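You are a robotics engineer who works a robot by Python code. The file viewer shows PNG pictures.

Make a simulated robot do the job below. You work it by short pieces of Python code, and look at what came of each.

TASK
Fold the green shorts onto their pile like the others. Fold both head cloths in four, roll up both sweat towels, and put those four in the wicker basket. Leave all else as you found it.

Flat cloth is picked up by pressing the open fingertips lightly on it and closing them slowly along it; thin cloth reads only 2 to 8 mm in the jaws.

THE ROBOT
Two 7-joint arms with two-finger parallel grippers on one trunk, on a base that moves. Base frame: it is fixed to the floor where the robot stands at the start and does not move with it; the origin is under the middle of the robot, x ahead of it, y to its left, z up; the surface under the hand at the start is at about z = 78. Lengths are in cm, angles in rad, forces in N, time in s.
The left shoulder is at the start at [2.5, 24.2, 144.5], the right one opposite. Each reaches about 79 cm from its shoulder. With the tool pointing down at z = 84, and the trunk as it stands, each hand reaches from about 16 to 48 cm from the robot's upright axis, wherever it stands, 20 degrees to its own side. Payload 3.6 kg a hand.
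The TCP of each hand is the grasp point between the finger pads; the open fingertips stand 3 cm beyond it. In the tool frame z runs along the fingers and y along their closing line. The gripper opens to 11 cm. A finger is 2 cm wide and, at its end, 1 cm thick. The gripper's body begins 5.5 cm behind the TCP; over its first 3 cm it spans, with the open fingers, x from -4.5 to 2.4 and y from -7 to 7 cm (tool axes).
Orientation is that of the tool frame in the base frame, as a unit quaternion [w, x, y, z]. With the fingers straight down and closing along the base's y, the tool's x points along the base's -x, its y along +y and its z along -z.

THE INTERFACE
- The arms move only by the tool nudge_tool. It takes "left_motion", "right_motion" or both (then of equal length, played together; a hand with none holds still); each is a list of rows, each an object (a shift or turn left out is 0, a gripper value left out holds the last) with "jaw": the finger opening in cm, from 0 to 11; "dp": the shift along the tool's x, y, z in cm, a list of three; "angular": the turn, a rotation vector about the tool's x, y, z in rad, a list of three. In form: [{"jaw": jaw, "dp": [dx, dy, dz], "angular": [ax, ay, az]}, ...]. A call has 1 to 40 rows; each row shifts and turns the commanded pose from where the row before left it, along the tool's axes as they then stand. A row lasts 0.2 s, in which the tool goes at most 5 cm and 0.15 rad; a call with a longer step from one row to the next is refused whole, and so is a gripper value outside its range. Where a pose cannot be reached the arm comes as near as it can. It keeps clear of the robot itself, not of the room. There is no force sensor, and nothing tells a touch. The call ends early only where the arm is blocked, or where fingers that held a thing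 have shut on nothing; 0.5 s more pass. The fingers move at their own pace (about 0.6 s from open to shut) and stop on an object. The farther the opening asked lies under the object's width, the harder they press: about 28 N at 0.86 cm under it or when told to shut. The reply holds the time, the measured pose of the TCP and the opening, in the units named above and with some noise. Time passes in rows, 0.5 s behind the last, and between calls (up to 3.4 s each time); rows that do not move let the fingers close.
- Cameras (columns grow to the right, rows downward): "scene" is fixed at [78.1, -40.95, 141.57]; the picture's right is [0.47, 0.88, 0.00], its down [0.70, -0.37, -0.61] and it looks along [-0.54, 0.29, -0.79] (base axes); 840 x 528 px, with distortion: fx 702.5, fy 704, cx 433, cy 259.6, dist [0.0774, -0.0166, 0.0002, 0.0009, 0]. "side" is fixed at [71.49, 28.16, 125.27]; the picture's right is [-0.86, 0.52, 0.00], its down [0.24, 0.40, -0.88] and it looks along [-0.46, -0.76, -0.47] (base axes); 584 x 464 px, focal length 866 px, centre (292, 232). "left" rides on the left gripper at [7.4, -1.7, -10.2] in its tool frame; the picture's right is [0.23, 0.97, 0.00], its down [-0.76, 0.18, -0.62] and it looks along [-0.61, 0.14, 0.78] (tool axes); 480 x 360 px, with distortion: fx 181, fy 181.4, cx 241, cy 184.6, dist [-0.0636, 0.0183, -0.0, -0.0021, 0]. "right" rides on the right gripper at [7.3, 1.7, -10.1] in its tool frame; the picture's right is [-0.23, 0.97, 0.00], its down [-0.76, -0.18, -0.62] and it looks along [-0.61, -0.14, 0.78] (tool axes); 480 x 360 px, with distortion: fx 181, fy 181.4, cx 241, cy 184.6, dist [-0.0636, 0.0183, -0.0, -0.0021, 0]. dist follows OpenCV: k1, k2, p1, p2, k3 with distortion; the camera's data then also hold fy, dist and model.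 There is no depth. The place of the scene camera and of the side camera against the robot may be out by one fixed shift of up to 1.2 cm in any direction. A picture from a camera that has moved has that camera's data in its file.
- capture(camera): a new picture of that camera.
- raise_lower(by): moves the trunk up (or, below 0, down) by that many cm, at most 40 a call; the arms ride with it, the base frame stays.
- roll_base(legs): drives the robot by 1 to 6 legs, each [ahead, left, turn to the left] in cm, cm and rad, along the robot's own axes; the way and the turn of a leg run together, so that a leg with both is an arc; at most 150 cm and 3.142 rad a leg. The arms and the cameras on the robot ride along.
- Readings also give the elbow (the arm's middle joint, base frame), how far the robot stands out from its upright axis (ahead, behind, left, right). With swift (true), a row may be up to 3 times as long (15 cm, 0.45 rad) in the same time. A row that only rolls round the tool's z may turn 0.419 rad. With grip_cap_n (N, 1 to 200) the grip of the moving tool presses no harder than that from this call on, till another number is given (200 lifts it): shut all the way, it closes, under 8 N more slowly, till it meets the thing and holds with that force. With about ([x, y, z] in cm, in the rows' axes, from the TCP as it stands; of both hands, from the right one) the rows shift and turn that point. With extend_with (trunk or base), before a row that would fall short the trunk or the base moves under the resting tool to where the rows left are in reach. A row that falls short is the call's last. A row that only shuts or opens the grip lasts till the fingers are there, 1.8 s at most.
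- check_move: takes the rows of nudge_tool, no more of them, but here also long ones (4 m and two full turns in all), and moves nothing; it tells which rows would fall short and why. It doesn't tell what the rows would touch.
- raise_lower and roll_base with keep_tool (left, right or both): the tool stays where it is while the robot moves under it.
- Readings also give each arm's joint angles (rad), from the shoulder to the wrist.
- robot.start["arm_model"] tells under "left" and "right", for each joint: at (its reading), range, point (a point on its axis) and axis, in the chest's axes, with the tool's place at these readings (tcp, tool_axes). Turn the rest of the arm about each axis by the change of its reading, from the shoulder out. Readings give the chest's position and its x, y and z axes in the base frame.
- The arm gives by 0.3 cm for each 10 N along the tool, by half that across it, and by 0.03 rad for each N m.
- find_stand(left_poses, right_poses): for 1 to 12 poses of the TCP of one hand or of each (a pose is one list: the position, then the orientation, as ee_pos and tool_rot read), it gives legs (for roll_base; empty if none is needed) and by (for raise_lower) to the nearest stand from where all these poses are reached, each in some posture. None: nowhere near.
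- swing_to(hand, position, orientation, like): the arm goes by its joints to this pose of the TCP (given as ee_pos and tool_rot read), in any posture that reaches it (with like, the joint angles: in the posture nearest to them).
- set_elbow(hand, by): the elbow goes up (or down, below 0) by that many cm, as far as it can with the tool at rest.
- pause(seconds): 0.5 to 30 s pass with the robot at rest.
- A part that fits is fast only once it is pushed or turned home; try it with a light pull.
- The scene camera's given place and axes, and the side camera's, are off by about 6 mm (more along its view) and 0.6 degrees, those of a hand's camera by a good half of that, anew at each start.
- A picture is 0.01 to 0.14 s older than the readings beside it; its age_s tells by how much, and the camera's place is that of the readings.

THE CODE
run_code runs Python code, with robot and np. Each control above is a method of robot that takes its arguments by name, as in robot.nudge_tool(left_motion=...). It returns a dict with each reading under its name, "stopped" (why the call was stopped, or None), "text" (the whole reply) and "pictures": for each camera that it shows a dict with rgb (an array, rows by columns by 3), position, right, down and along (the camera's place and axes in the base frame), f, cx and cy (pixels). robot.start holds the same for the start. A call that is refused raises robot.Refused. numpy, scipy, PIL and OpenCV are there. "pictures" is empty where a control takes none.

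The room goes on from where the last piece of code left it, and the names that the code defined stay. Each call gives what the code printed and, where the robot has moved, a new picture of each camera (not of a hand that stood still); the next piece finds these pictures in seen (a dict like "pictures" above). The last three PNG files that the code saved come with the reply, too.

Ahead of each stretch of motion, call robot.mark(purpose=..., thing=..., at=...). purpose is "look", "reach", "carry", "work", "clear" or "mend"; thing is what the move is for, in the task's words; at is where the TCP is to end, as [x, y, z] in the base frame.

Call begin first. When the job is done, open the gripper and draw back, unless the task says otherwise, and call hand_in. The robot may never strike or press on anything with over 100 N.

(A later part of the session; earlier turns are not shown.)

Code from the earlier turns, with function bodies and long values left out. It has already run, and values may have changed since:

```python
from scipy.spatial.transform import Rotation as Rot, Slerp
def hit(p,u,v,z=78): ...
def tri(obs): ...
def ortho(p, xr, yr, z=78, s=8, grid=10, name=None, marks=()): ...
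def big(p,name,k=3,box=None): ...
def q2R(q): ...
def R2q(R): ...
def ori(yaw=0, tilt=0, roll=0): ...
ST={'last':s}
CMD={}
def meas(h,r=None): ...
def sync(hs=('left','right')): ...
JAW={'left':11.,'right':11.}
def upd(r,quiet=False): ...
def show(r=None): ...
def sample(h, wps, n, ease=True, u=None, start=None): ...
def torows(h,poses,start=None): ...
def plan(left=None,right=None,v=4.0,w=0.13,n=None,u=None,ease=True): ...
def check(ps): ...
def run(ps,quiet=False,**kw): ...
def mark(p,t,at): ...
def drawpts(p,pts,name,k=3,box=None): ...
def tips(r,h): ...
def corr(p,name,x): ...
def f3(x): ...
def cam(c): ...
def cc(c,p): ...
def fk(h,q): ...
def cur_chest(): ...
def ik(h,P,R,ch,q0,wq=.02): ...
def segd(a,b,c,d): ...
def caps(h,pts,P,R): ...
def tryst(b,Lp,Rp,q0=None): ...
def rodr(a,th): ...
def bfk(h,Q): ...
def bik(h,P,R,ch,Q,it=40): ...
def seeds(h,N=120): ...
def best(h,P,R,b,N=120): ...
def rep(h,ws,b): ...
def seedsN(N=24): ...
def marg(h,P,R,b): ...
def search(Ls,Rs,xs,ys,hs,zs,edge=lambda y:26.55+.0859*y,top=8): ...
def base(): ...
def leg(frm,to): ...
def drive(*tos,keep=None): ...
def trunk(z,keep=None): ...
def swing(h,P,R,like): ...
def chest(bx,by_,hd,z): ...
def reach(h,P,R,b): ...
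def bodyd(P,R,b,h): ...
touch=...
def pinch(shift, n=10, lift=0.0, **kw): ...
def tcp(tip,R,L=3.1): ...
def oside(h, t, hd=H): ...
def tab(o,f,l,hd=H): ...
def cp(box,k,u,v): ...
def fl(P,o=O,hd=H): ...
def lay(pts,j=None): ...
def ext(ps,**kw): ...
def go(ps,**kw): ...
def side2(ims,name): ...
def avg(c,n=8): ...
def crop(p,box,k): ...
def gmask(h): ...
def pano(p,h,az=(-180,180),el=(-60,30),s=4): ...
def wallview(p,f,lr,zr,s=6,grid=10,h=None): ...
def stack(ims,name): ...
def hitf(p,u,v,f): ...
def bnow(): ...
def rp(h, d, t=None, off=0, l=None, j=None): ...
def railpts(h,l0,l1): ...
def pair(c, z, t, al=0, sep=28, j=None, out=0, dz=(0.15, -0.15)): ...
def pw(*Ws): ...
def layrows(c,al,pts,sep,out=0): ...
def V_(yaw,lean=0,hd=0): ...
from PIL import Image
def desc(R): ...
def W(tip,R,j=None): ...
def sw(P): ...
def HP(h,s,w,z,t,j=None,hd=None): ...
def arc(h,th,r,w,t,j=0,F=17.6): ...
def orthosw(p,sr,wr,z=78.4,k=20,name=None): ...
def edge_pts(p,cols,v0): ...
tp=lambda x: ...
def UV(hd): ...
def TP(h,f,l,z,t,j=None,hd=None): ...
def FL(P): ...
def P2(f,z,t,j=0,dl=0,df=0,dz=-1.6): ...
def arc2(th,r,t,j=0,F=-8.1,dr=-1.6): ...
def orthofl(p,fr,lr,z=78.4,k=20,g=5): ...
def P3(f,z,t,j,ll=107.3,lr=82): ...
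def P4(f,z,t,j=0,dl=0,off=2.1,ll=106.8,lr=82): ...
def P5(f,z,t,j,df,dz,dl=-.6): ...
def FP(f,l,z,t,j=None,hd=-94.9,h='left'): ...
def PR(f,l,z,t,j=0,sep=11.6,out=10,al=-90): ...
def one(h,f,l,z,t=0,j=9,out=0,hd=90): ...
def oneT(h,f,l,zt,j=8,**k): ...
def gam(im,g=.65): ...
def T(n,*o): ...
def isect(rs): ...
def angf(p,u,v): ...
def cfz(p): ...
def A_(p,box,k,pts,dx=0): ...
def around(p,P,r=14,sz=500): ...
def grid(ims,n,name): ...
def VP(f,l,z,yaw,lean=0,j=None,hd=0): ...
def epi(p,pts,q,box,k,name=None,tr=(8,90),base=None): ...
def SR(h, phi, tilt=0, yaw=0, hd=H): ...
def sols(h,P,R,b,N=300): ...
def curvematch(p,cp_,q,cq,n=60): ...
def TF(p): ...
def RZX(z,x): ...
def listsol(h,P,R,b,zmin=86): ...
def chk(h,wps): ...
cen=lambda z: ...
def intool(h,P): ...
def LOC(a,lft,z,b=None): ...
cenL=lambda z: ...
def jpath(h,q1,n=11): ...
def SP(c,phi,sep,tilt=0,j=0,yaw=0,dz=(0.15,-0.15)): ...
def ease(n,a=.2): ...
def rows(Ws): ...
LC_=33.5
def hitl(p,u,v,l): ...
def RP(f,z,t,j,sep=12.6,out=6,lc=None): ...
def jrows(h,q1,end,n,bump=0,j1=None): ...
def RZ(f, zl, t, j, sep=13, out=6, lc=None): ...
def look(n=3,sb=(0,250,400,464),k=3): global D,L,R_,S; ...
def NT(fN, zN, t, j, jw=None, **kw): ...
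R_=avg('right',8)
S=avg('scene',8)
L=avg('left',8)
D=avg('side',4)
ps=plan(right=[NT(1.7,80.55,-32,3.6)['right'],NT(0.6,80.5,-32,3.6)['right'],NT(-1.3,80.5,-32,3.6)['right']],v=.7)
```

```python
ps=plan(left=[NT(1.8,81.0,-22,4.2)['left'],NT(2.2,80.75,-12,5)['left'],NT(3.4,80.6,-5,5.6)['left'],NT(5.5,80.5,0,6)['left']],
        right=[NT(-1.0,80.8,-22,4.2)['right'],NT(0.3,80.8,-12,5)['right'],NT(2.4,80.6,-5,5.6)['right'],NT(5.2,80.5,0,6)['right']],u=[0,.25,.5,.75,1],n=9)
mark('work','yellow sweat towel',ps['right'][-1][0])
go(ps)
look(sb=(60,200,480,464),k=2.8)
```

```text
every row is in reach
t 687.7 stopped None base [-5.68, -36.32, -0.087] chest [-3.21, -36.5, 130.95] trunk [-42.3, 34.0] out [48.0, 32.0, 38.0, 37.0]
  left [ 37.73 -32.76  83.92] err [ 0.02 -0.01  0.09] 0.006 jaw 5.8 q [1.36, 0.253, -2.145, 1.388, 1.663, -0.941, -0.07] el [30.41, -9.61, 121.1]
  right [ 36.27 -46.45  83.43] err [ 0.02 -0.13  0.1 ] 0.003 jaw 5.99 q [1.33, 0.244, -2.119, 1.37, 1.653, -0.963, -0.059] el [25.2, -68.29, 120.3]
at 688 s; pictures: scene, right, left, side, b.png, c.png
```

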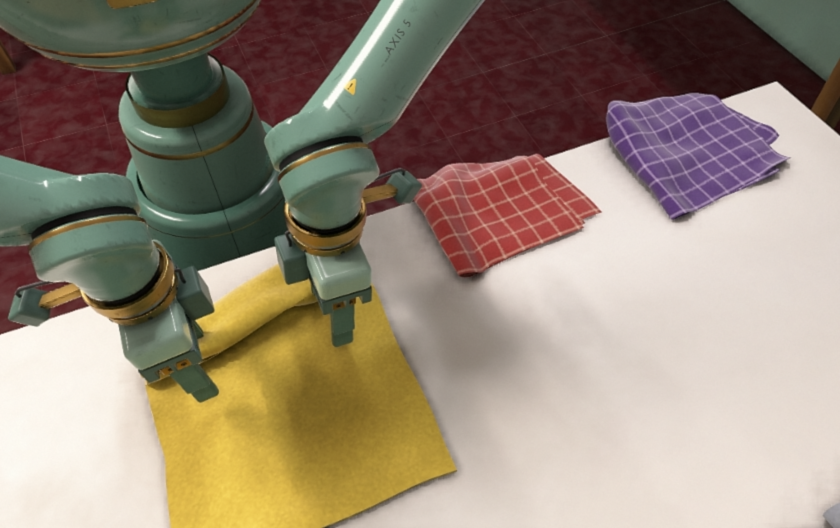

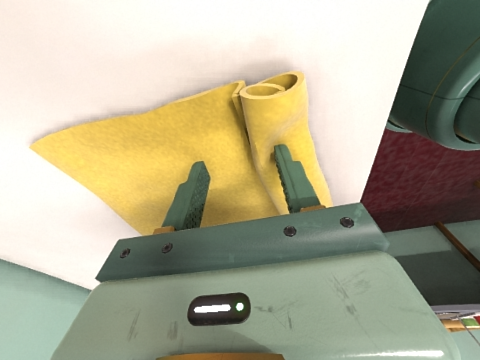

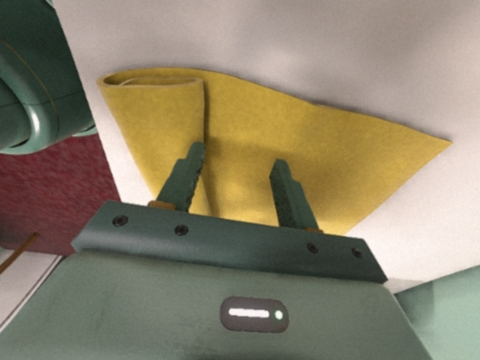

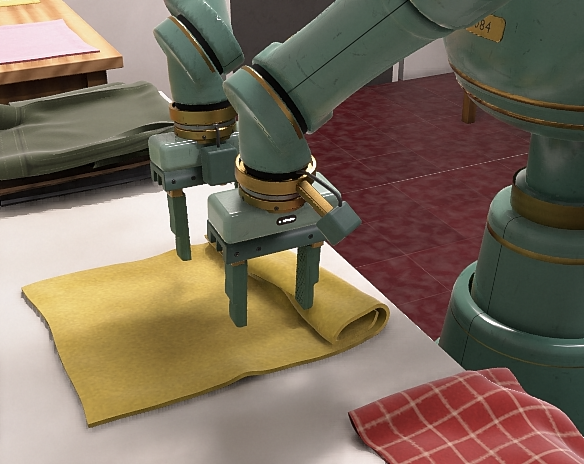

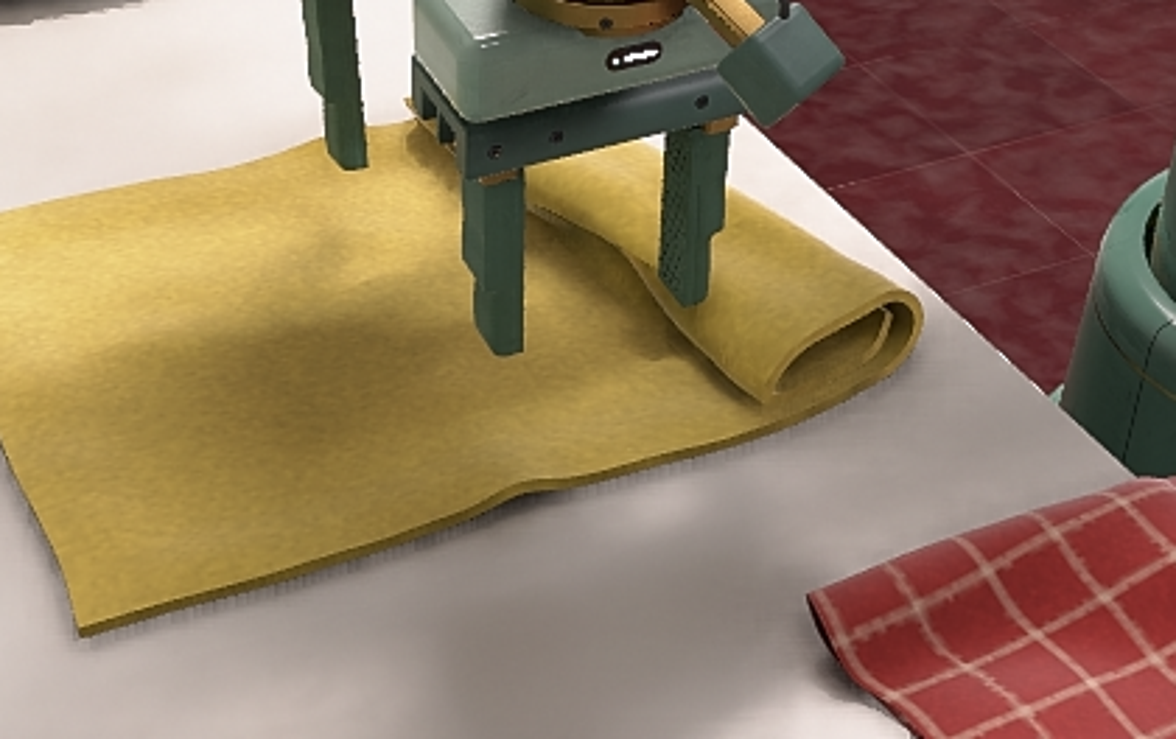

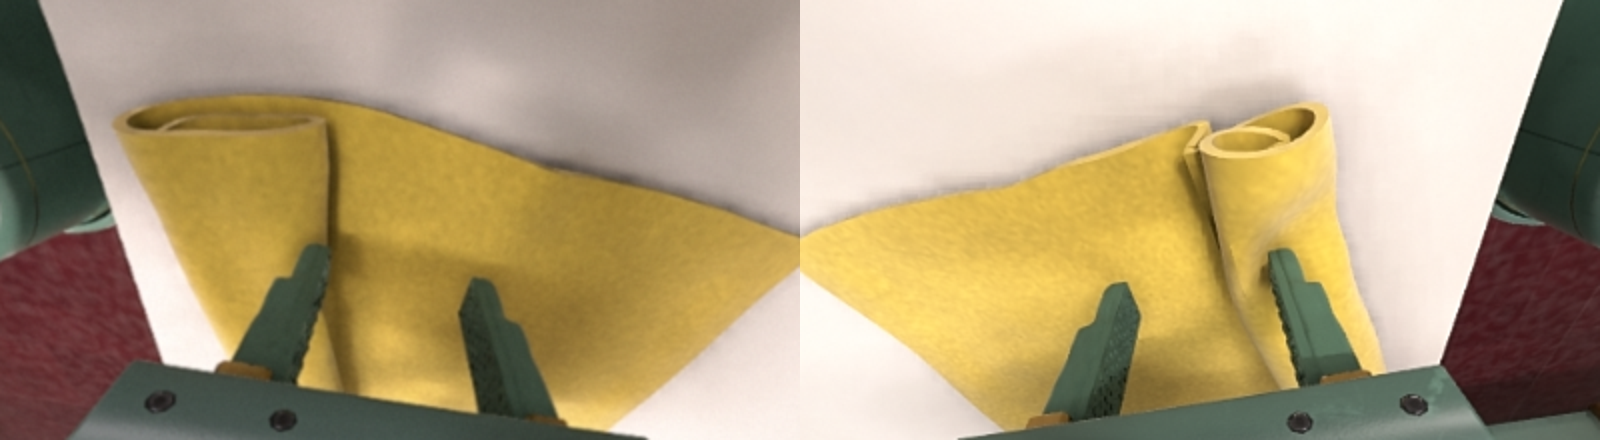

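```python
b=bnow(); print(b)
for f in (2,):
  for h in('left','right'):
    w=SP((f,LC_,79.9),0,13.2,22,7)[h]
    print(h,'f',f,'reach',reach(h,w[0],w[1],b))
    Q,pts=sols(h,w[0],w[1],b,500)
    i=np.where(Q[:,5]>0)[0]; i=i[np.argsort(pts[i,3,2])]
    for j in i[np.linspace(0,len(i)-1,9).astype(int)]: print('   ',np.round(Q[j],2),'el',FL(pts[j,3]),'wr',FL(pts[j,5]))
```

```text
(np.float64(-5.68), np.float64(-36.32), np.float64(-4.984732817638162), 130.95)
left f 2 reach 53.15590711138223
    [ 0.16  0.01  0.11  1.18 -2.57  1.88 -2.5 ] el [-24.4  57.8 100. ] wr [ 2.  60.6 88.3]
    [ 0.15  0.07  0.    1.18 -2.43  1.79 -2.43] el [-24.4  59.5 100. ] wr [ 2.  60.6 88.3]
    [ 0.16  0.14 -0.11  1.18 -2.28  1.69 -2.37] el [-24.4  61.4 100.2] wr [ 2.  60.6 88.3]
    [ 0.18  0.27 -0.32  1.18 -2.01  1.51 -2.28] el [-23.7  64.7 101. ] wr [ 2.  60.6 88.3]
    [ 0.23  0.37 -0.51  1.18 -1.78  1.36 -2.24] el [-22.6  67.2 102. ] wr [ 2.  60.6 88.3]
    [ 0.31  0.47 -0.73  1.18 -1.52  1.2  -2.23] el [-21.   69.6 103.4] wr [ 2.  60.6 88.3]
    [ 0.46  0.57 -1.07  1.18 -1.14  1.02 -2.28] el [-18.1  72.  105.7] wr [ 2.  60.6 88.3]
    [ 0.69  0.63 -1.53  1.18 -0.62  0.87 -2.48] el [-14.   73.2 108.9] wr [ 2.  60.6 88.3]
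    [ 1.06  0.52 -2.26  1.18  0.27  0.89 -3.  ] el [ -7.2  70.8 113.8] wr [ 2.  60.6 88.3]
right f 2 reach 53.39943610585199
    [ 0.16  0.01  0.07  1.16 -2.53  1.84 -2.48] el [-24.3   8.4 100. ] wr [ 2.   6.4 88. ]
    [ 0.16  0.08 -0.04  1.16 -2.38  1.74 -2.41] el [-24.3   6.5 100.1] wr [ 2.   6.4 88. ]
    [ 0.17  0.18 -0.2   1.16 -2.18  1.6  -2.33] el [-24.    4.  100.4] wr [ 2.   6.4 88. ]
    [ 0.22  0.32 -0.46  1.16 -1.85  1.39 -2.25] el [-22.8   0.2 101.5] wr [ 2.   6.4 88. ]
    [ 0.36  0.49 -0.85  1.16 -1.4   1.13 -2.23] el [-20.   -3.7 103.9] wr [ 2.   6.4 88. ]
    [ 0.42  0.53 -0.99  1.16 -1.25  1.06 -2.25] el [-18.8  -4.7 104.8] wr [ 2.   6.4 88. ]
    [ 0.52  0.57 -1.2   1.16 -1.01  0.96 -2.32] el [-17.   -5.7 106.3] wr [ 2.   6.4 88. ]
    [ 0.78  0.6  -1.7   1.16 -0.41  0.83 -2.58] el [-12.3  -6.3 109.7] wr [ 2.   6.4 88. ]
    [ 1.06  0.5  -2.26  1.16  0.28  0.88 -3.  ] el [ -7.2  -4.  113.4] wr [ 2.   6.4 88. ]
at 688 s; pictures: none, as the robot has not moved
```

```python
mark('mend','yellow sweat towel',NT(1.7,79.1,0,6)['right'][0])
run({'right':[NT(5.2,z,0,6)['right'] for z in(80.0,79.55)]},quiet=True)
print(meas('right')[0][2]-CMD['right'][0][2])
touch(['right'],step=.25,give=.1,maxd=.75,base_err={'right':.1})
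look(sb=(60,200,480,464),k=2.8)
```

```text
0.12698212435836354
right cmd 82.13 meas [ 36.29 -46.38  82.31] give 0.18 ; 
right cmd 81.88 meas [ 36.26 -46.42  82.18] give 0.3 ;
at 689 s; pictures: scene, right, side, b.png, c.png
```

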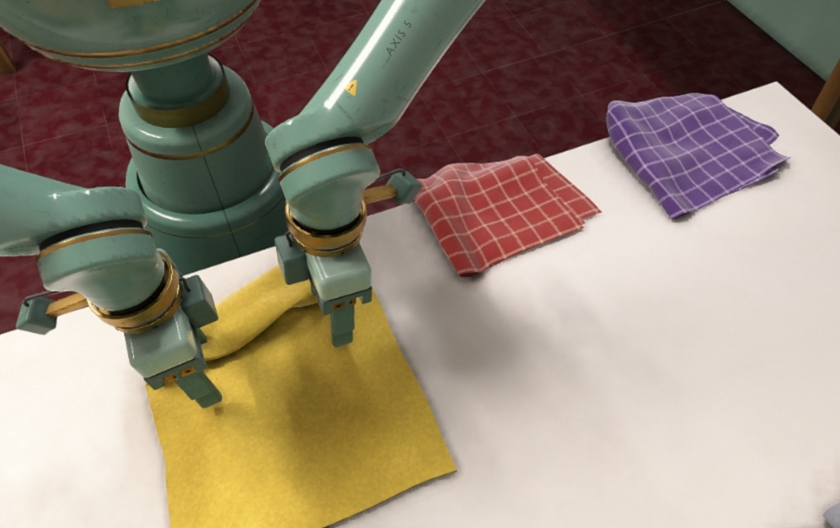

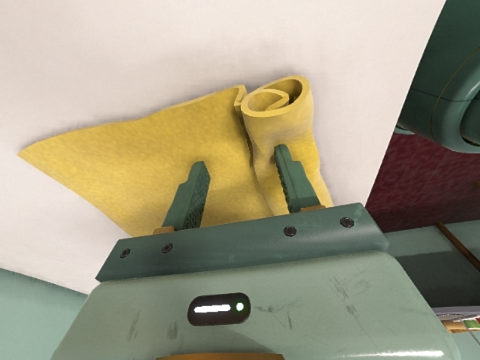

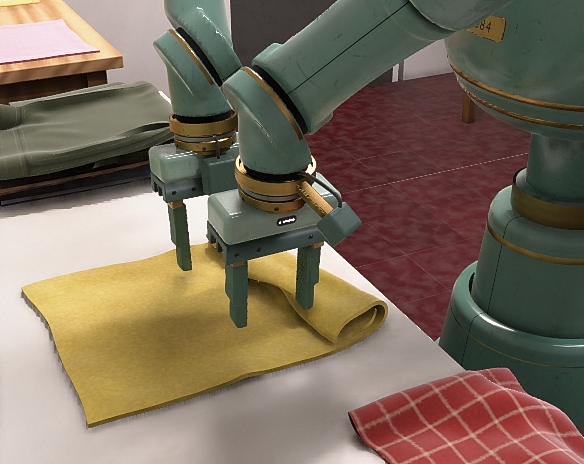

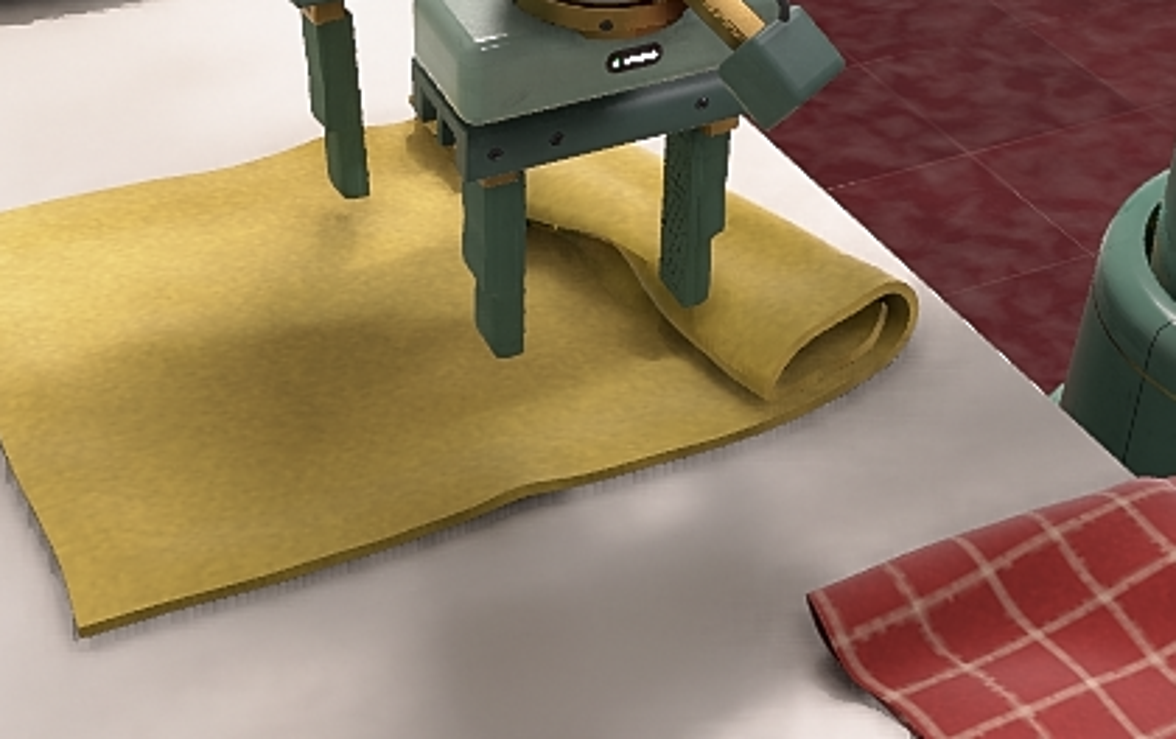

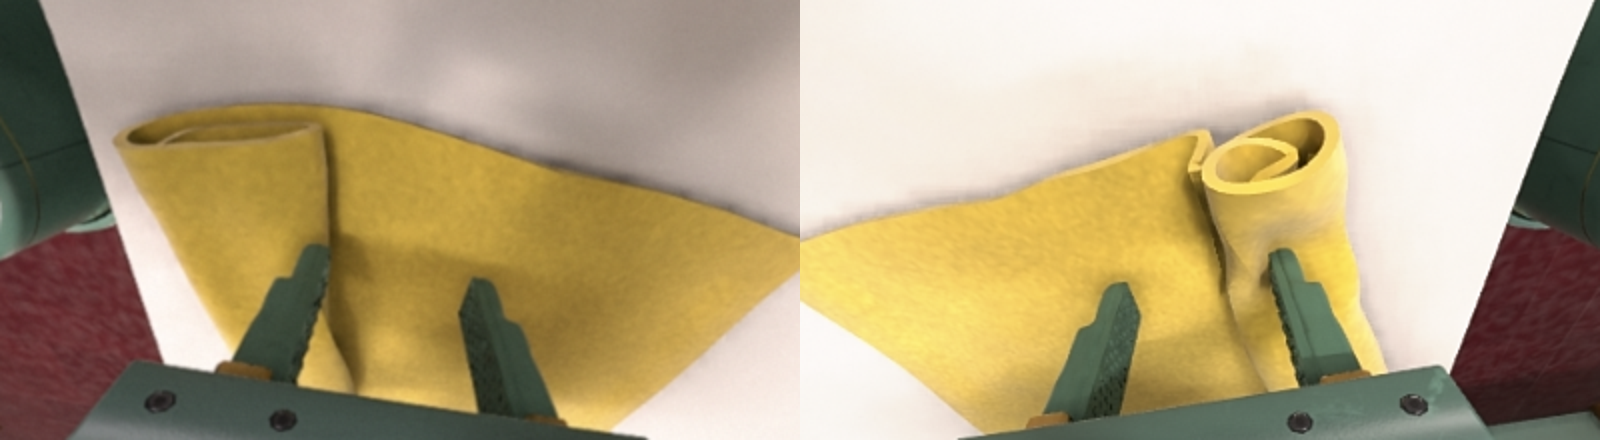

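```python
ps=plan(right=[NT(2.0,79.05,0,6)['right']],v=.8)
ps=ext(ps,left=[NT(5.3,83.5,0,6)['left']],right=[NT(1.9,83.5,0,6)['right']],v=1.8)
go(ps)
look(sb=(60,200,480,464),k=2.8)
Image.fromarray(orthofl(S,(-8,32),(14,52),79.5,22)).save('a.png')
```

```text
every row is in reach
t 691.9 stopped None base [-5.68, -36.31, -0.087] chest [-3.21, -36.48, 130.98] trunk [-42.3, 34.0] out [48.0, 32.0, 38.0, 38.0]
  left [ 37.56 -32.73  86.85] err [0.05 0.   0.02] 0.003 jaw 5.8 q [1.426, 0.286, -2.135, 1.484, 1.686, -0.984, -0.021] el [30.9, -8.6, 123.09]
  right [ 32.97 -46.13  86.5 ] err [ 0.01 -0.09  0.17] 0.004 jaw 5.98 q [1.419, 0.297, -2.155, 1.604, 1.573, -0.99, 0.145] el [25.51, -69.99, 122.9]
at 692 s; pictures: scene, right, left, side, b.png, c.png, a.png
```

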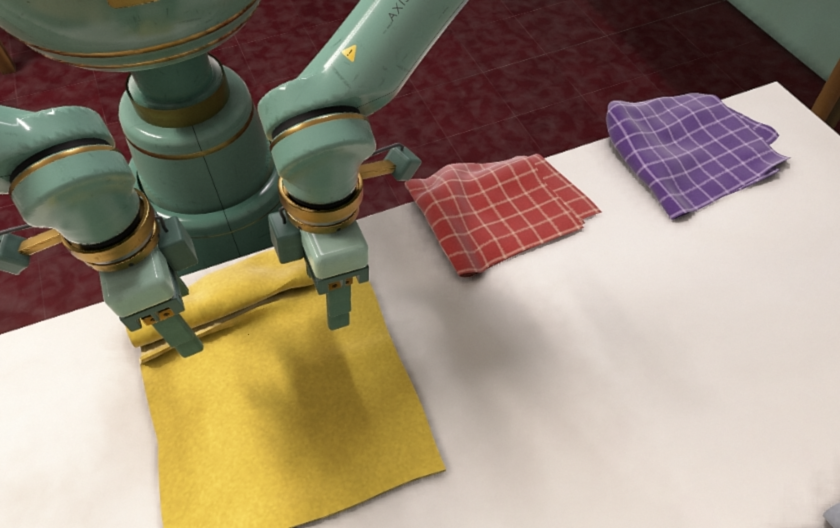

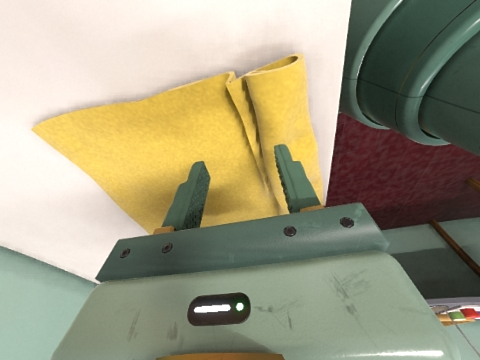

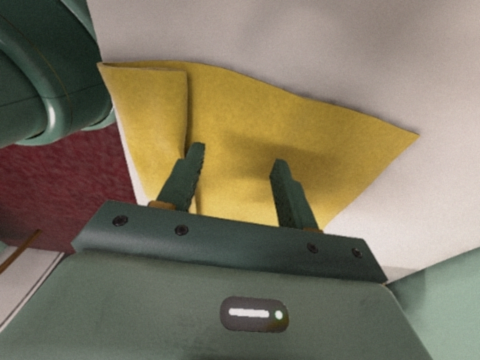

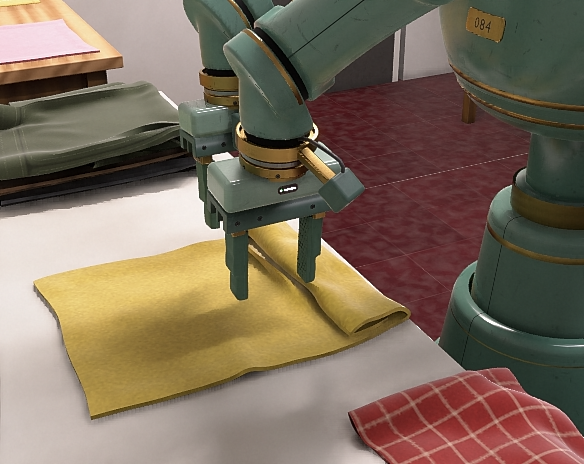

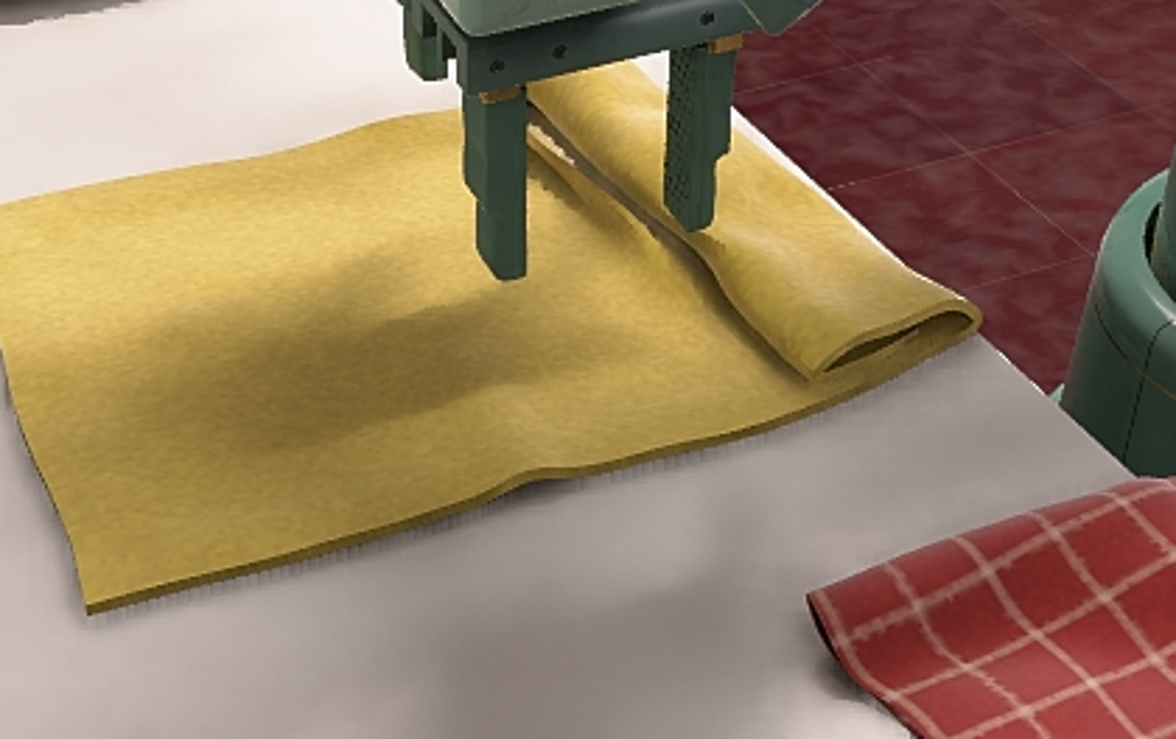

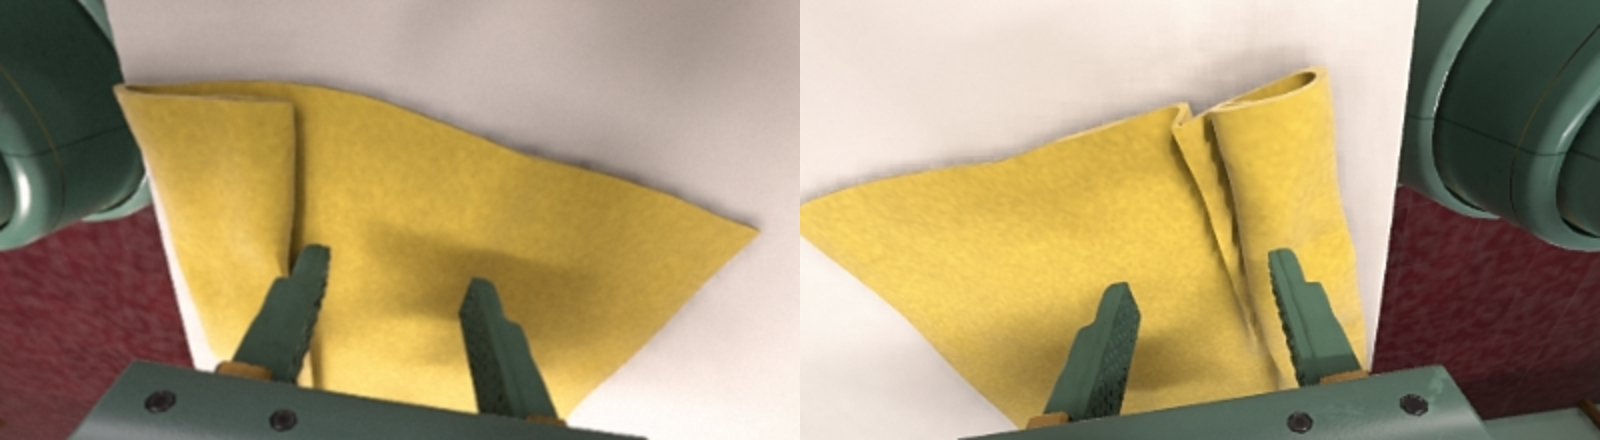

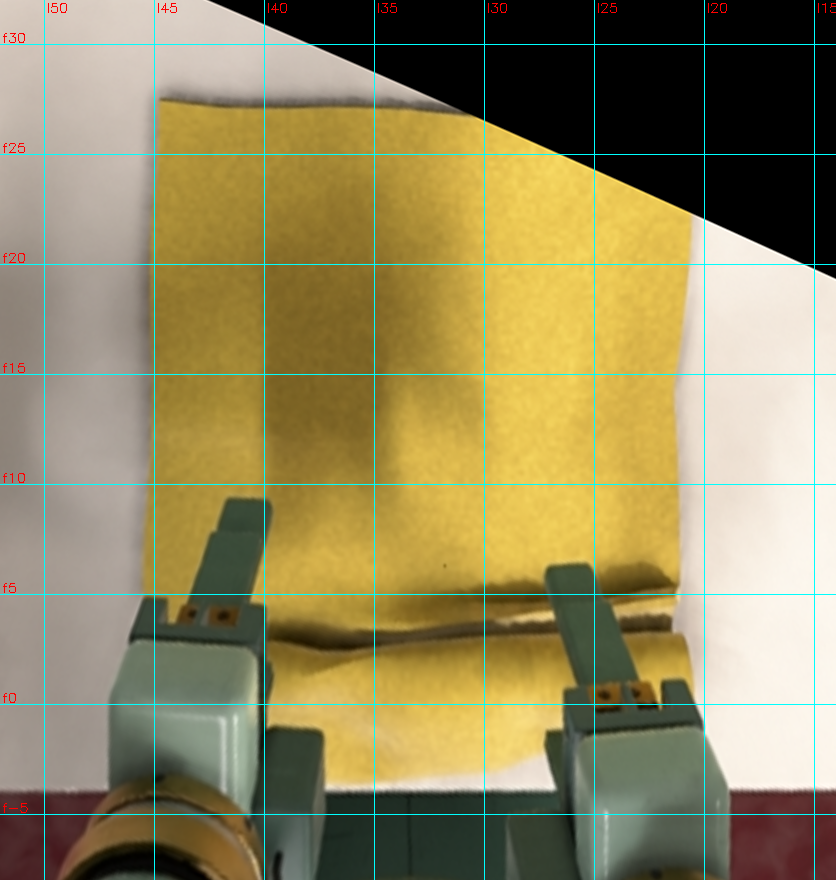

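```python
for n,(u,v) in dict(rear=(40+118/2,20+90/2),nose=(40+294/2,20+103/2),nose2=(40+292/2,20+240/2),rear2=(40+180/2,20+300/2)).items(): print('L',n,FL(hit(L,u,v,78.8)),FL(hit(L,u,v,79.6)))
for n,(u,v) in dict(rear=(40+525/2,20+72/2),nose=(40+413/2,20+115/2),ridge=(40+375/2,20+127/2),nose2=(40+440/2,20+250/2),rear2=(40+550/2,20+250/2)).items(): print('R',n,FL(hit(R_,u,v,78.8)),FL(hit(R_,u,v,79.6)))
b=bnow(); E={}; Q1={}
for h,fc in(('left',-0.6),('right',0.2)):
    E[h]=SP((fc,LC_,85),0,14,25,9.5)[h]
    Q,pts=sols(h,E[h][0],E[h][1],b,600); i=np.where(Q[:,5]>0)[0]; j=i[np.argmin(np.abs(Q[i,2]+1.25))]; Q1[h]=Q[j]; print(h,np.round(Q[j],2),FL(pts[j,3]))
    jpath(h,Q1[h])
```

```text
L rear [-4.7 43.4 78.8] [-4.2 43.7 79.6]
L nose [ 2.7 44.5 78.8] [ 2.9 44.7 79.6]
L nose2 [ 2.8 37.7 78.8] [ 3.  38.2 79.6]
L rear2 [-4.3 31.6 78.8] [-3.8 32.4 79.6]
R rear [-1.8 21.1 78.8] [-1.6 21.  79.6]
R nose [ 3.  21.6 78.8] [ 3.  21.5 79.6]
R ridge [ 4.7 21.7 78.8] [ 4.6 21.5 79.6]
R nose2 [ 3.  28.5 78.8] [ 3.  28.  79.6]
R rear2 [-3.1 30.  78.8] [-2.8 29.4 79.6]
left [ 0.54  0.79 -1.26  1.56 -1.06  0.75 -2.01] [-18.2  77.5 109.9]
  tip [ 7.8 39.8 83.2] cam [ 8.  49.1 95.6] wrist [  8.1  42.1 105.2]
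  tip [10.  36.9 82.8] cam [10.3 48.  93.6] wrist [  7.3  42.9 103.9]
  tip [11.8 34.5 83.4] cam [12.5 46.8 92.8] wrist [  6.6  43.9 102.7]
  tip [13.1 32.8 84.7] cam [14.3 45.8 93.1] wrist [  5.9  45.2 101.5]
  tip [13.6 31.8 86.3] cam [15.3 45.1 94.3] wrist [  5.2  46.8 100.3]
  tip [13.3 31.7 87.9] cam [15.3 44.8 96. ] wrist [ 4.5 48.6 99.1]
  tip [12.  32.1 89.1] cam [14.  44.8 97.9] wrist [ 3.6 50.6 98. ]
  tip [ 9.7 33.2 89.6] cam [11.6 45.2 99.3] wrist [ 2.7 52.8 96.9]
  tip [ 6.8 34.9 89.1] cam [ 8.1 46.  99.8] wrist [ 1.7 55.3 96. ]
  tip [ 3.2 37.3 87.5] cam [ 3.9 47.2 99.4] wrist [ 0.6 57.8 95.2]
  tip [-0.6 40.5 85.2] cam [-0.6 49.2 98. ] wrist [-0.6 60.5 94.5]
right [ 0.55  0.75 -1.24  1.52 -1.09  0.76 -2.  ] [-17.8 -10.4 109.3]
  tip [ 4.4 26.7 82.9] cam [ 4.5 17.4 95.3] wrist [  4.7  24.5 104.9]
  tip [ 6.8 30.5 82.9] cam [ 7.2 19.1 93.5] wrist [  4.4  24.  103.9]
  tip [ 9.  33.4 83.9] cam [ 9.9 20.7 92.8] wrist [  4.2  23.2 102.9]
  tip [10.6 35.4 85.6] cam [12.2 22.  93.3] wrist [  4.   22.1 101.9]
  tip [11.6 36.5 87.5] cam [13.7 22.9 94.7] wrist [  3.7  20.6 100.8]
  tip [11.6 36.6 89.2] cam [14.1 23.2 96.6] wrist [ 3.5 18.9 99.7]
  tip [10.7 35.9 90.3] cam [13.3 23.  98.4] wrist [ 3.1 16.9 98.5]
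  tip [ 9.  34.6 90.4] cam [11.3 22.4 99.8] wrist [ 2.6 14.6 97.3]
  tip [ 6.6 32.7 89.6] cam [  8.2  21.4 100.1] wrist [ 2.  12.1 96.2]
  tip [ 3.6 30.  87.6] cam [ 4.4 20.  99.4] wrist [ 1.2  9.4 95.1]
  tip [ 0.2 26.5 84.9] cam [ 0.2 17.8 97.7] wrist [ 0.2  6.5 94.2]
at 692 s; pictures: none, as the robot has not moved
```

```python
def jrows2(h,q1,end,n,shift,show_=False):
    # joint-space path, bowed by 'shift' (f,l,z at mid way) through the shoulder and elbow joints
    q0=np.array(ST['last'][h+'_joint angles']); t=np.r_[0,ease(n,.15)]; Q=q0+t[:,None]*(q1-q0)
    b=bnow(); cp_,cR=chest(b[0],b[1],np.radians(b[2]),b[3]); sv=cR.inv().apply(np.r_[tab([0,0],shift[0],shift[1]),shift[2]])
    p0,_,_,_=bfk(h,Q); tgt=p0+np.sin(np.pi*t**.9)[:,None]*sv
    for k in range(8):
        p,R,pts,ax=bfk(h,Q); J=np.cross(ax,p[:,None]-pts).transpose(0,2,1)[:,:,:4]
        Q[:,:4]+=(J.transpose(0,2,1)@np.linalg.solve(J@J.transpose(0,2,1)+np.eye(3),(tgt-p)[...,None]))[...,0]
    p,R,pts,_=bfk(h,Q); P=cR.apply(p)+cp_; R=cR*Rot.from_matrix(R)
    d0=CMD[h][0]-P[0]; d1=end[0]-P[-1]; r0=(CMD[h][1]*R[0].inv()).as_rotvec(); r1=(end[1]*R[-1].inv()).as_rotvec(); out=[]
    for i in range(1,n+1):
        u=t[i]; out.append((P[i]+d0*(1-u)+d1*u,Rot.from_rotvec(r0*(1-u)+r1*u)*R[i],JAW[h]+(end[2]-JAW[h])*u))
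    if show_:
        for i in range(0,n,3): print(h,FL(tp(out[i])),np.round(Q[i+1],2))
    return out
def maxstep(ps): return {h:(round(max(np.linalg.norm(r['dp']) for r in torows(h,x)),2),round(max(np.linalg.norm(r['angular']) for r in torows(h,x)),3)) for h,x in ps.items()}
ps={'left':jrows2('left',Q1['left'],E['left'],22,(-3,10,3),True),'right':jrows2('right',Q1['right'],E['right'],22,(-3,-10,3),True)}
print(maxstep(ps)); c=check(ps)
```

```text
left [ 8.4 40.2 83.8] [ 1.42  0.3  -2.13  1.5   1.66 -0.97 -0.04]
left [ 9.5 41.1 84.7] [ 1.37  0.49 -2.06  1.64  1.34 -0.77 -0.27]
left [10.8 41.7 87.4] [ 1.24  0.71 -1.92  1.76  0.9  -0.49 -0.59]
left [11.  41.9 90.4] [ 1.06  0.84 -1.76  1.81  0.46 -0.21 -0.91]
left [ 9.4 41.4 92.1] [ 0.89  0.9  -1.61  1.78  0.02  0.07 -1.23]
left [ 6.1 40.6 91.2] [ 0.74  0.88 -1.46  1.71 -0.42  0.34 -1.55]
left [ 1.6 40.1 87.6] [ 0.6   0.82 -1.32  1.61 -0.86  0.62 -1.87]
left [-0.6 40.5 85.2] [ 0.54  0.79 -1.26  1.56 -1.06  0.75 -2.01]
right [ 5.  26.9 83.3] [ 1.42  0.31 -2.15  1.62  1.55 -0.98  0.13]
right [ 6.4 26.8 84.8] [ 1.37  0.5  -2.08  1.74  1.24 -0.77 -0.12]
right [ 8.2 26.9 88.1] [ 1.23  0.71 -1.94  1.84  0.81 -0.49 -0.47]
right [ 9.  26.7 91.5] [ 1.06  0.84 -1.77  1.86  0.38 -0.21 -0.81]
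right [ 8.2 26.8 93.1] [ 0.89  0.88 -1.61  1.81 -0.05  0.08 -1.16]
right [ 5.7 27.2 91.8] [ 0.74  0.85 -1.45  1.71 -0.47  0.36 -1.5 ]
right [ 2.1 27.1 87.5] [ 0.61  0.79 -1.31  1.59 -0.9   0.64 -1.84]
right [ 0.2 26.5 84.8] [ 0.55  0.75 -1.24  1.52 -1.09  0.76 -2.  ]
{'left': (np.float64(1.97), np.float64(0.186)), 'right': (np.float64(1.97), np.float64(0.188))}
every row is in reach
at 692 s; pictures: scene, side
```

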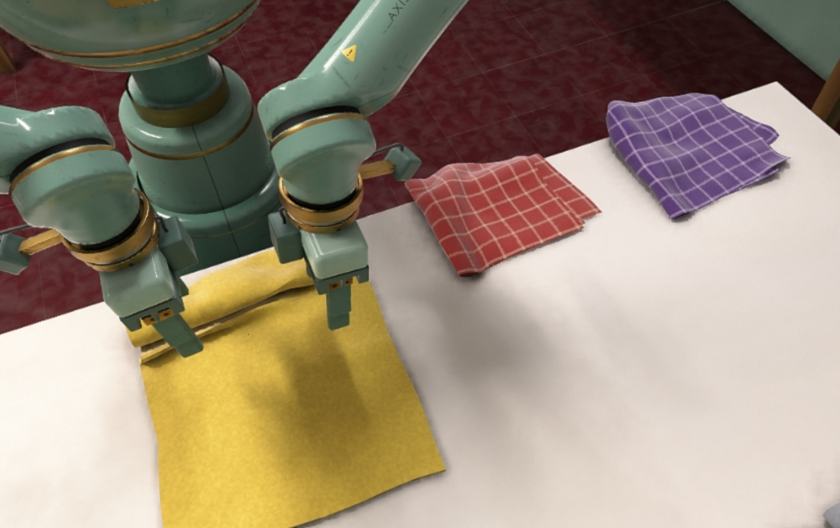

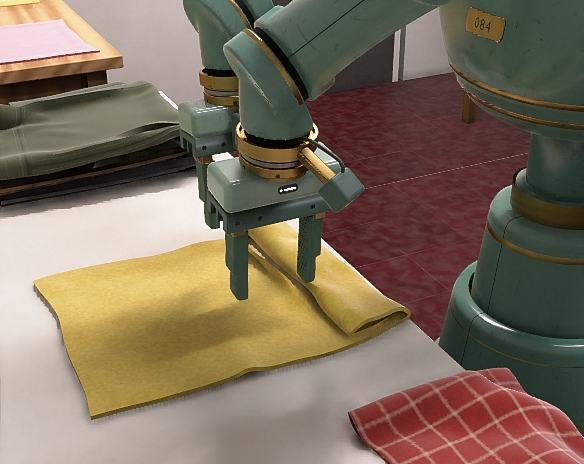

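```python
def handpts(w):
    P,R,j=w; j=j or 0
    pts=[[sx,sy*(j/2+1),3.1] for sx in(-1,1) for sy in(-1,1)]+[[x,y,-5.5] for x in(-4.5,2.4) for y in(-7,7)]+[[9,y,-10.2] for y in(-3,3)]+[[x,y,-14] for x,y in((-5,0),(5,0),(0,5),(0,-5))]
    return P+R.apply(pts)
def clr(ps,step=3):
    n=len(next(iter(ps.values())))
    for i in list(range(0,n,step))+[n-1]:
        o=[]
        for h in ps:
            X=handpts(ps[h][i]); F=np.array([FL(x) for x in X]); o.append('%s tine %.1f body %.1f cam %.1f l %.1f..%.1f'%(h,X[:4,2].min(),X[4:8,2].min(),X[8:10,2].min(),F[:,1].min(),F[:,1].max()))
        print(i,' | '.join(o))
ps={'left':jrows2('left',Q1['left'],E['left'],29,(-3,10,3)),'right':jrows2('right',Q1['right'],E['right'],29,(-3,-10,3))}
print(maxstep(ps)); clr(ps)
for i in range(0,29,3): print(np.round(ps['left'][i][1].apply([0,0,1]),2),np.round(ps['left'][i][1].apply([1,0,0]),2))
```

```text
{'left': (np.float64(1.51), np.float64(0.142)), 'right': (np.float64(1.51), np.float64(0.143))}
0 left tine 83.6 body 92.0 cam 96.0 l 36.5..50.6 | right tine 83.2 body 91.5 cam 95.5 l 16.5..30.5
3 left tine 83.5 body 91.2 cam 94.9 l 37.3..52.9 | right tine 83.3 body 91.0 cam 94.5 l 14.6..30.1
6 left tine 83.8 body 90.0 cam 93.8 l 38.8..55.5 | right tine 84.2 body 90.2 cam 93.7 l 12.4..29.1
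9 left tine 84.9 body 89.5 cam 94.2 l 39.0..56.9 | right tine 85.7 body 90.0 cam 94.2 l 11.4..29.4
12 left tine 86.4 body 89.6 cam 96.0 l 38.9..57.1 | right tine 87.4 body 90.4 cam 96.2 l 11.2..29.5
15 left tine 87.3 body 88.5 cam 98.4 l 38.6..57.7 | right tine 88.4 body 89.3 cam 98.8 l 10.2..29.5
18 left tine 87.8 body 87.6 cam 100.6 l 38.3..58.2 | right tine 88.6 body 88.1 cam 100.9 l 9.6..29.5
21 left tine 87.4 body 86.8 cam 101.4 l 38.1..57.8 | right tine 87.8 body 87.0 cam 101.6 l 9.8..29.4
24 left tine 85.8 body 85.7 cam 100.4 l 38.9..57.6 | right tine 85.8 body 85.6 cam 100.3 l 9.6..28.3
27 left tine 84.4 body 84.8 cam 99.0 l 40.0..58.1 | right tine 84.1 body 84.5 cam 98.7 l 8.9..27.0
28 left tine 84.2 body 84.7 cam 98.9 l 40.1..58.1 | right tine 83.9 body 84.4 cam 98.6 l 8.9..26.9
[-0.   -0.11 -0.99] [ 0.1   0.99 -0.11]
[ 0.07 -0.23 -0.97] [ 0.25  0.95 -0.2 ]
[ 0.19 -0.43 -0.88] [ 0.51  0.81 -0.28]
[ 0.3  -0.59 -0.75] [ 0.75  0.63 -0.2 ]
[ 0.36 -0.72 -0.6 ] [0.9  0.44 0.02]
[ 0.36 -0.81 -0.46] [0.92 0.22 0.33]
[ 0.29 -0.88 -0.37] [ 0.78 -0.01  0.63]
[ 0.16 -0.92 -0.34] [ 0.51 -0.22  0.83]
[ 0.01 -0.93 -0.38] [ 0.17 -0.37  0.91]
[-0.07 -0.91 -0.42] [-0.02 -0.42  0.91]
at 692 s; pictures: none, as the robot has not moved
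```

```python
mark('reach','yellow sweat towel',E['right'][0])
go(ps)
def lookm(n=3,sb=(60,170,520,464),k=2.5):
    global S,D,L,R_
    S=avg('scene',n); D=avg('side',n); L=avg('left',n); R_=avg('right',n)
    big(D,'b.png',k,sb); side2([crop(L,(40,0,440,260),2),crop(R_,(40,0,440,260),2)],'c.png')
lookm()
```

```text
every row is in reach
t 698.1 stopped None base [-5.68, -36.32, -0.087] chest [-3.22, -36.48, 130.98] trunk [-42.3, 34.0] out [41.0, 32.0, 52.0, 51.0]
  left [ 28.91 -29.03  86.48] err [ 0.01 -0.03  0.02] 0.002 jaw 9.43 q [0.675, 0.808, -1.473, 1.555, -0.826, 0.667, -2.128] el [16.31, 6.68, 111.68]
  right [ 27.95 -48.66  86.24] err [-0.07 -0.05  0.08] 0.006 jaw 9.39 q [0.656, 0.778, -1.433, 1.529, -0.883, 0.677, -2.089] el [8.89, -81.7, 111.11]
at 698 s; pictures: scene, right, left, side, b.png, c.png
```

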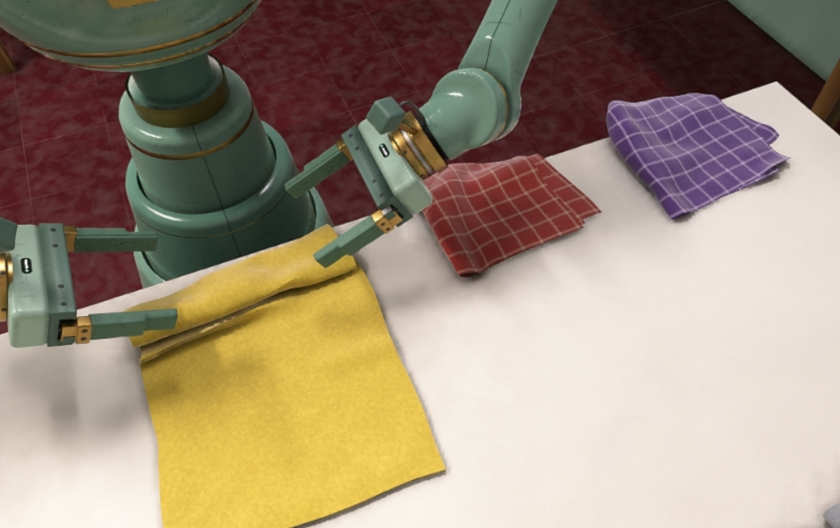

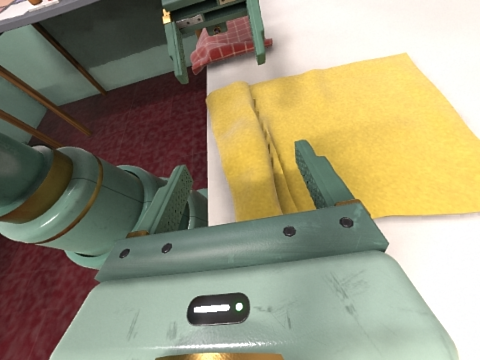

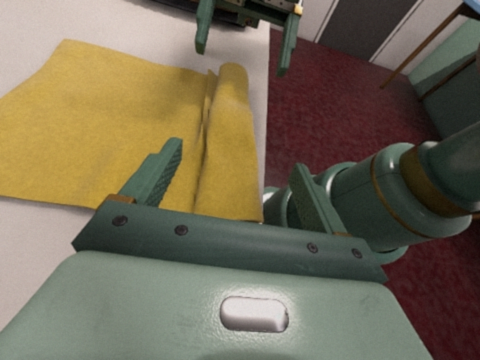

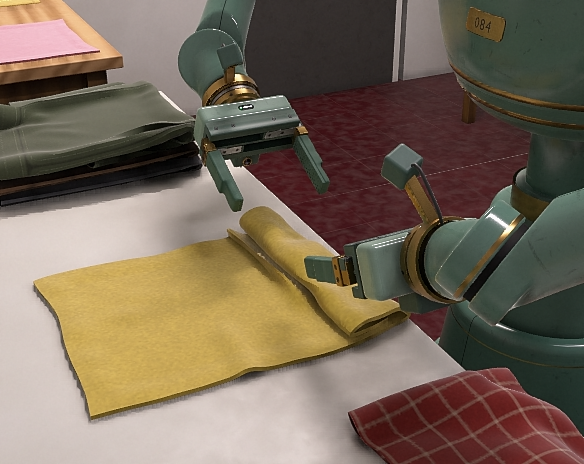

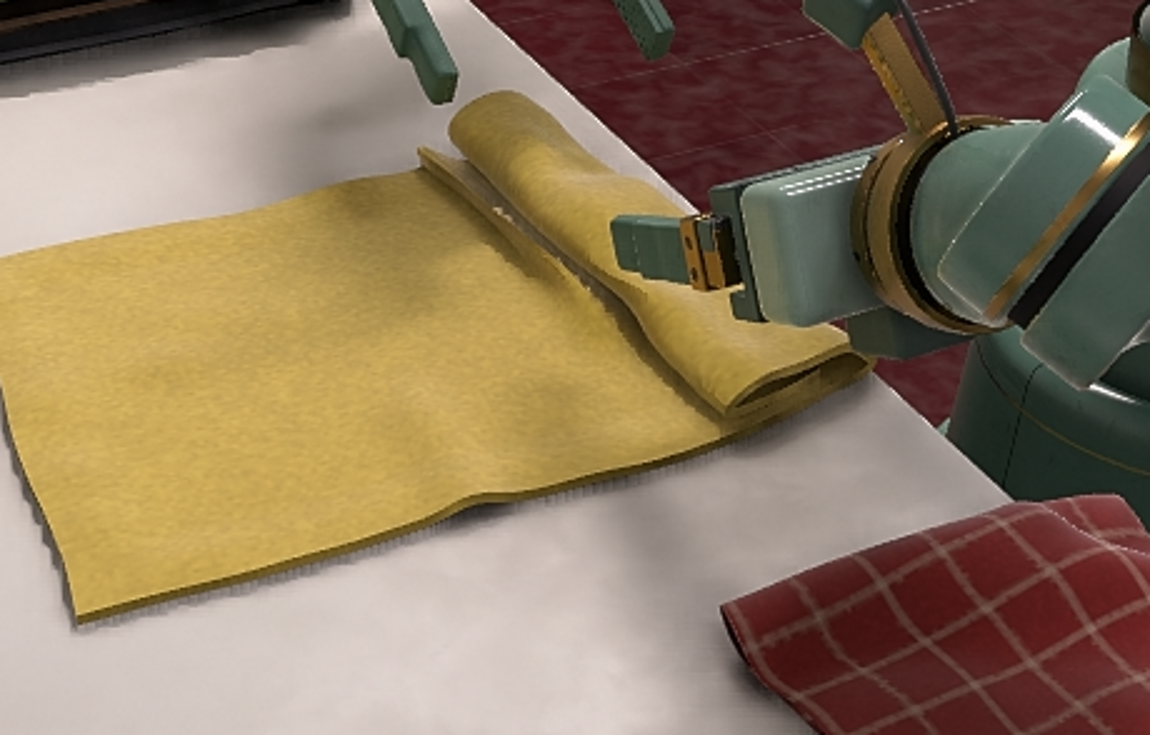

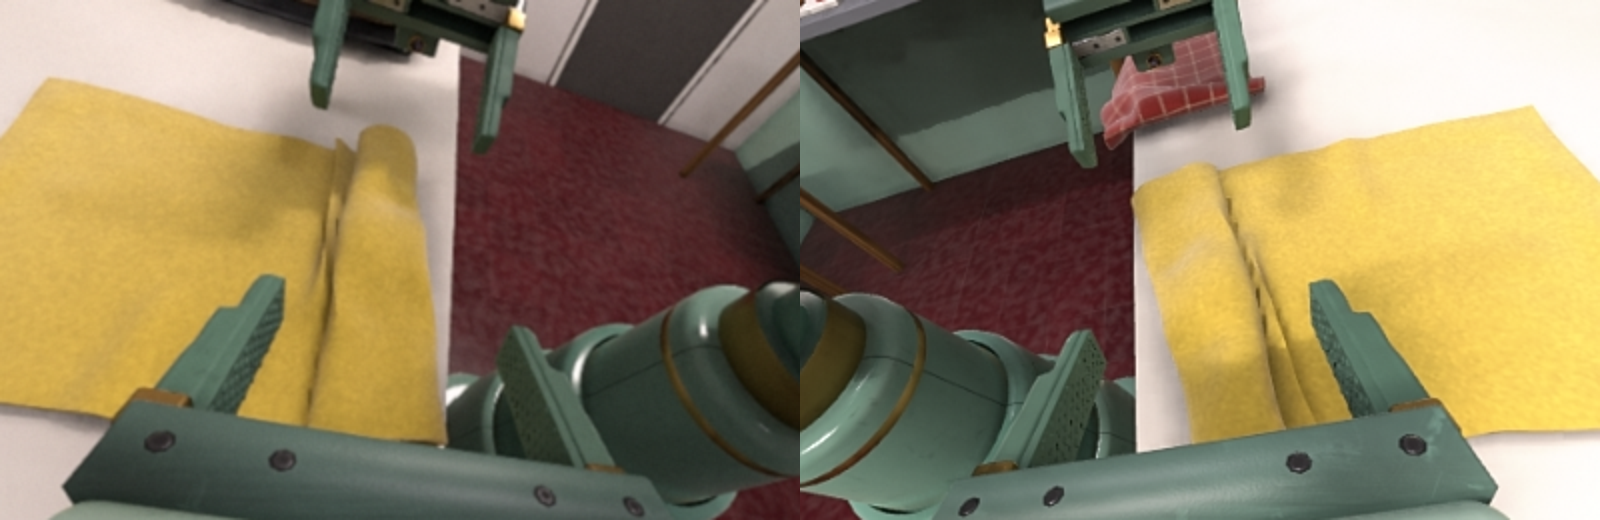

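```python
S=avg('scene',6); D=avg('side',6); L=avg('left',6); R_=avg('right',6)
ims=[Image.fromarray(orthofl(p,(-8,10),(18,49),79.2,26)) for p in(S,D,L,R_)]
grid(ims,2,'a.png')
big(D,'b.png',8,(215,195,345,305))
```

```text
at 698 s; pictures: a.png, b.png
```

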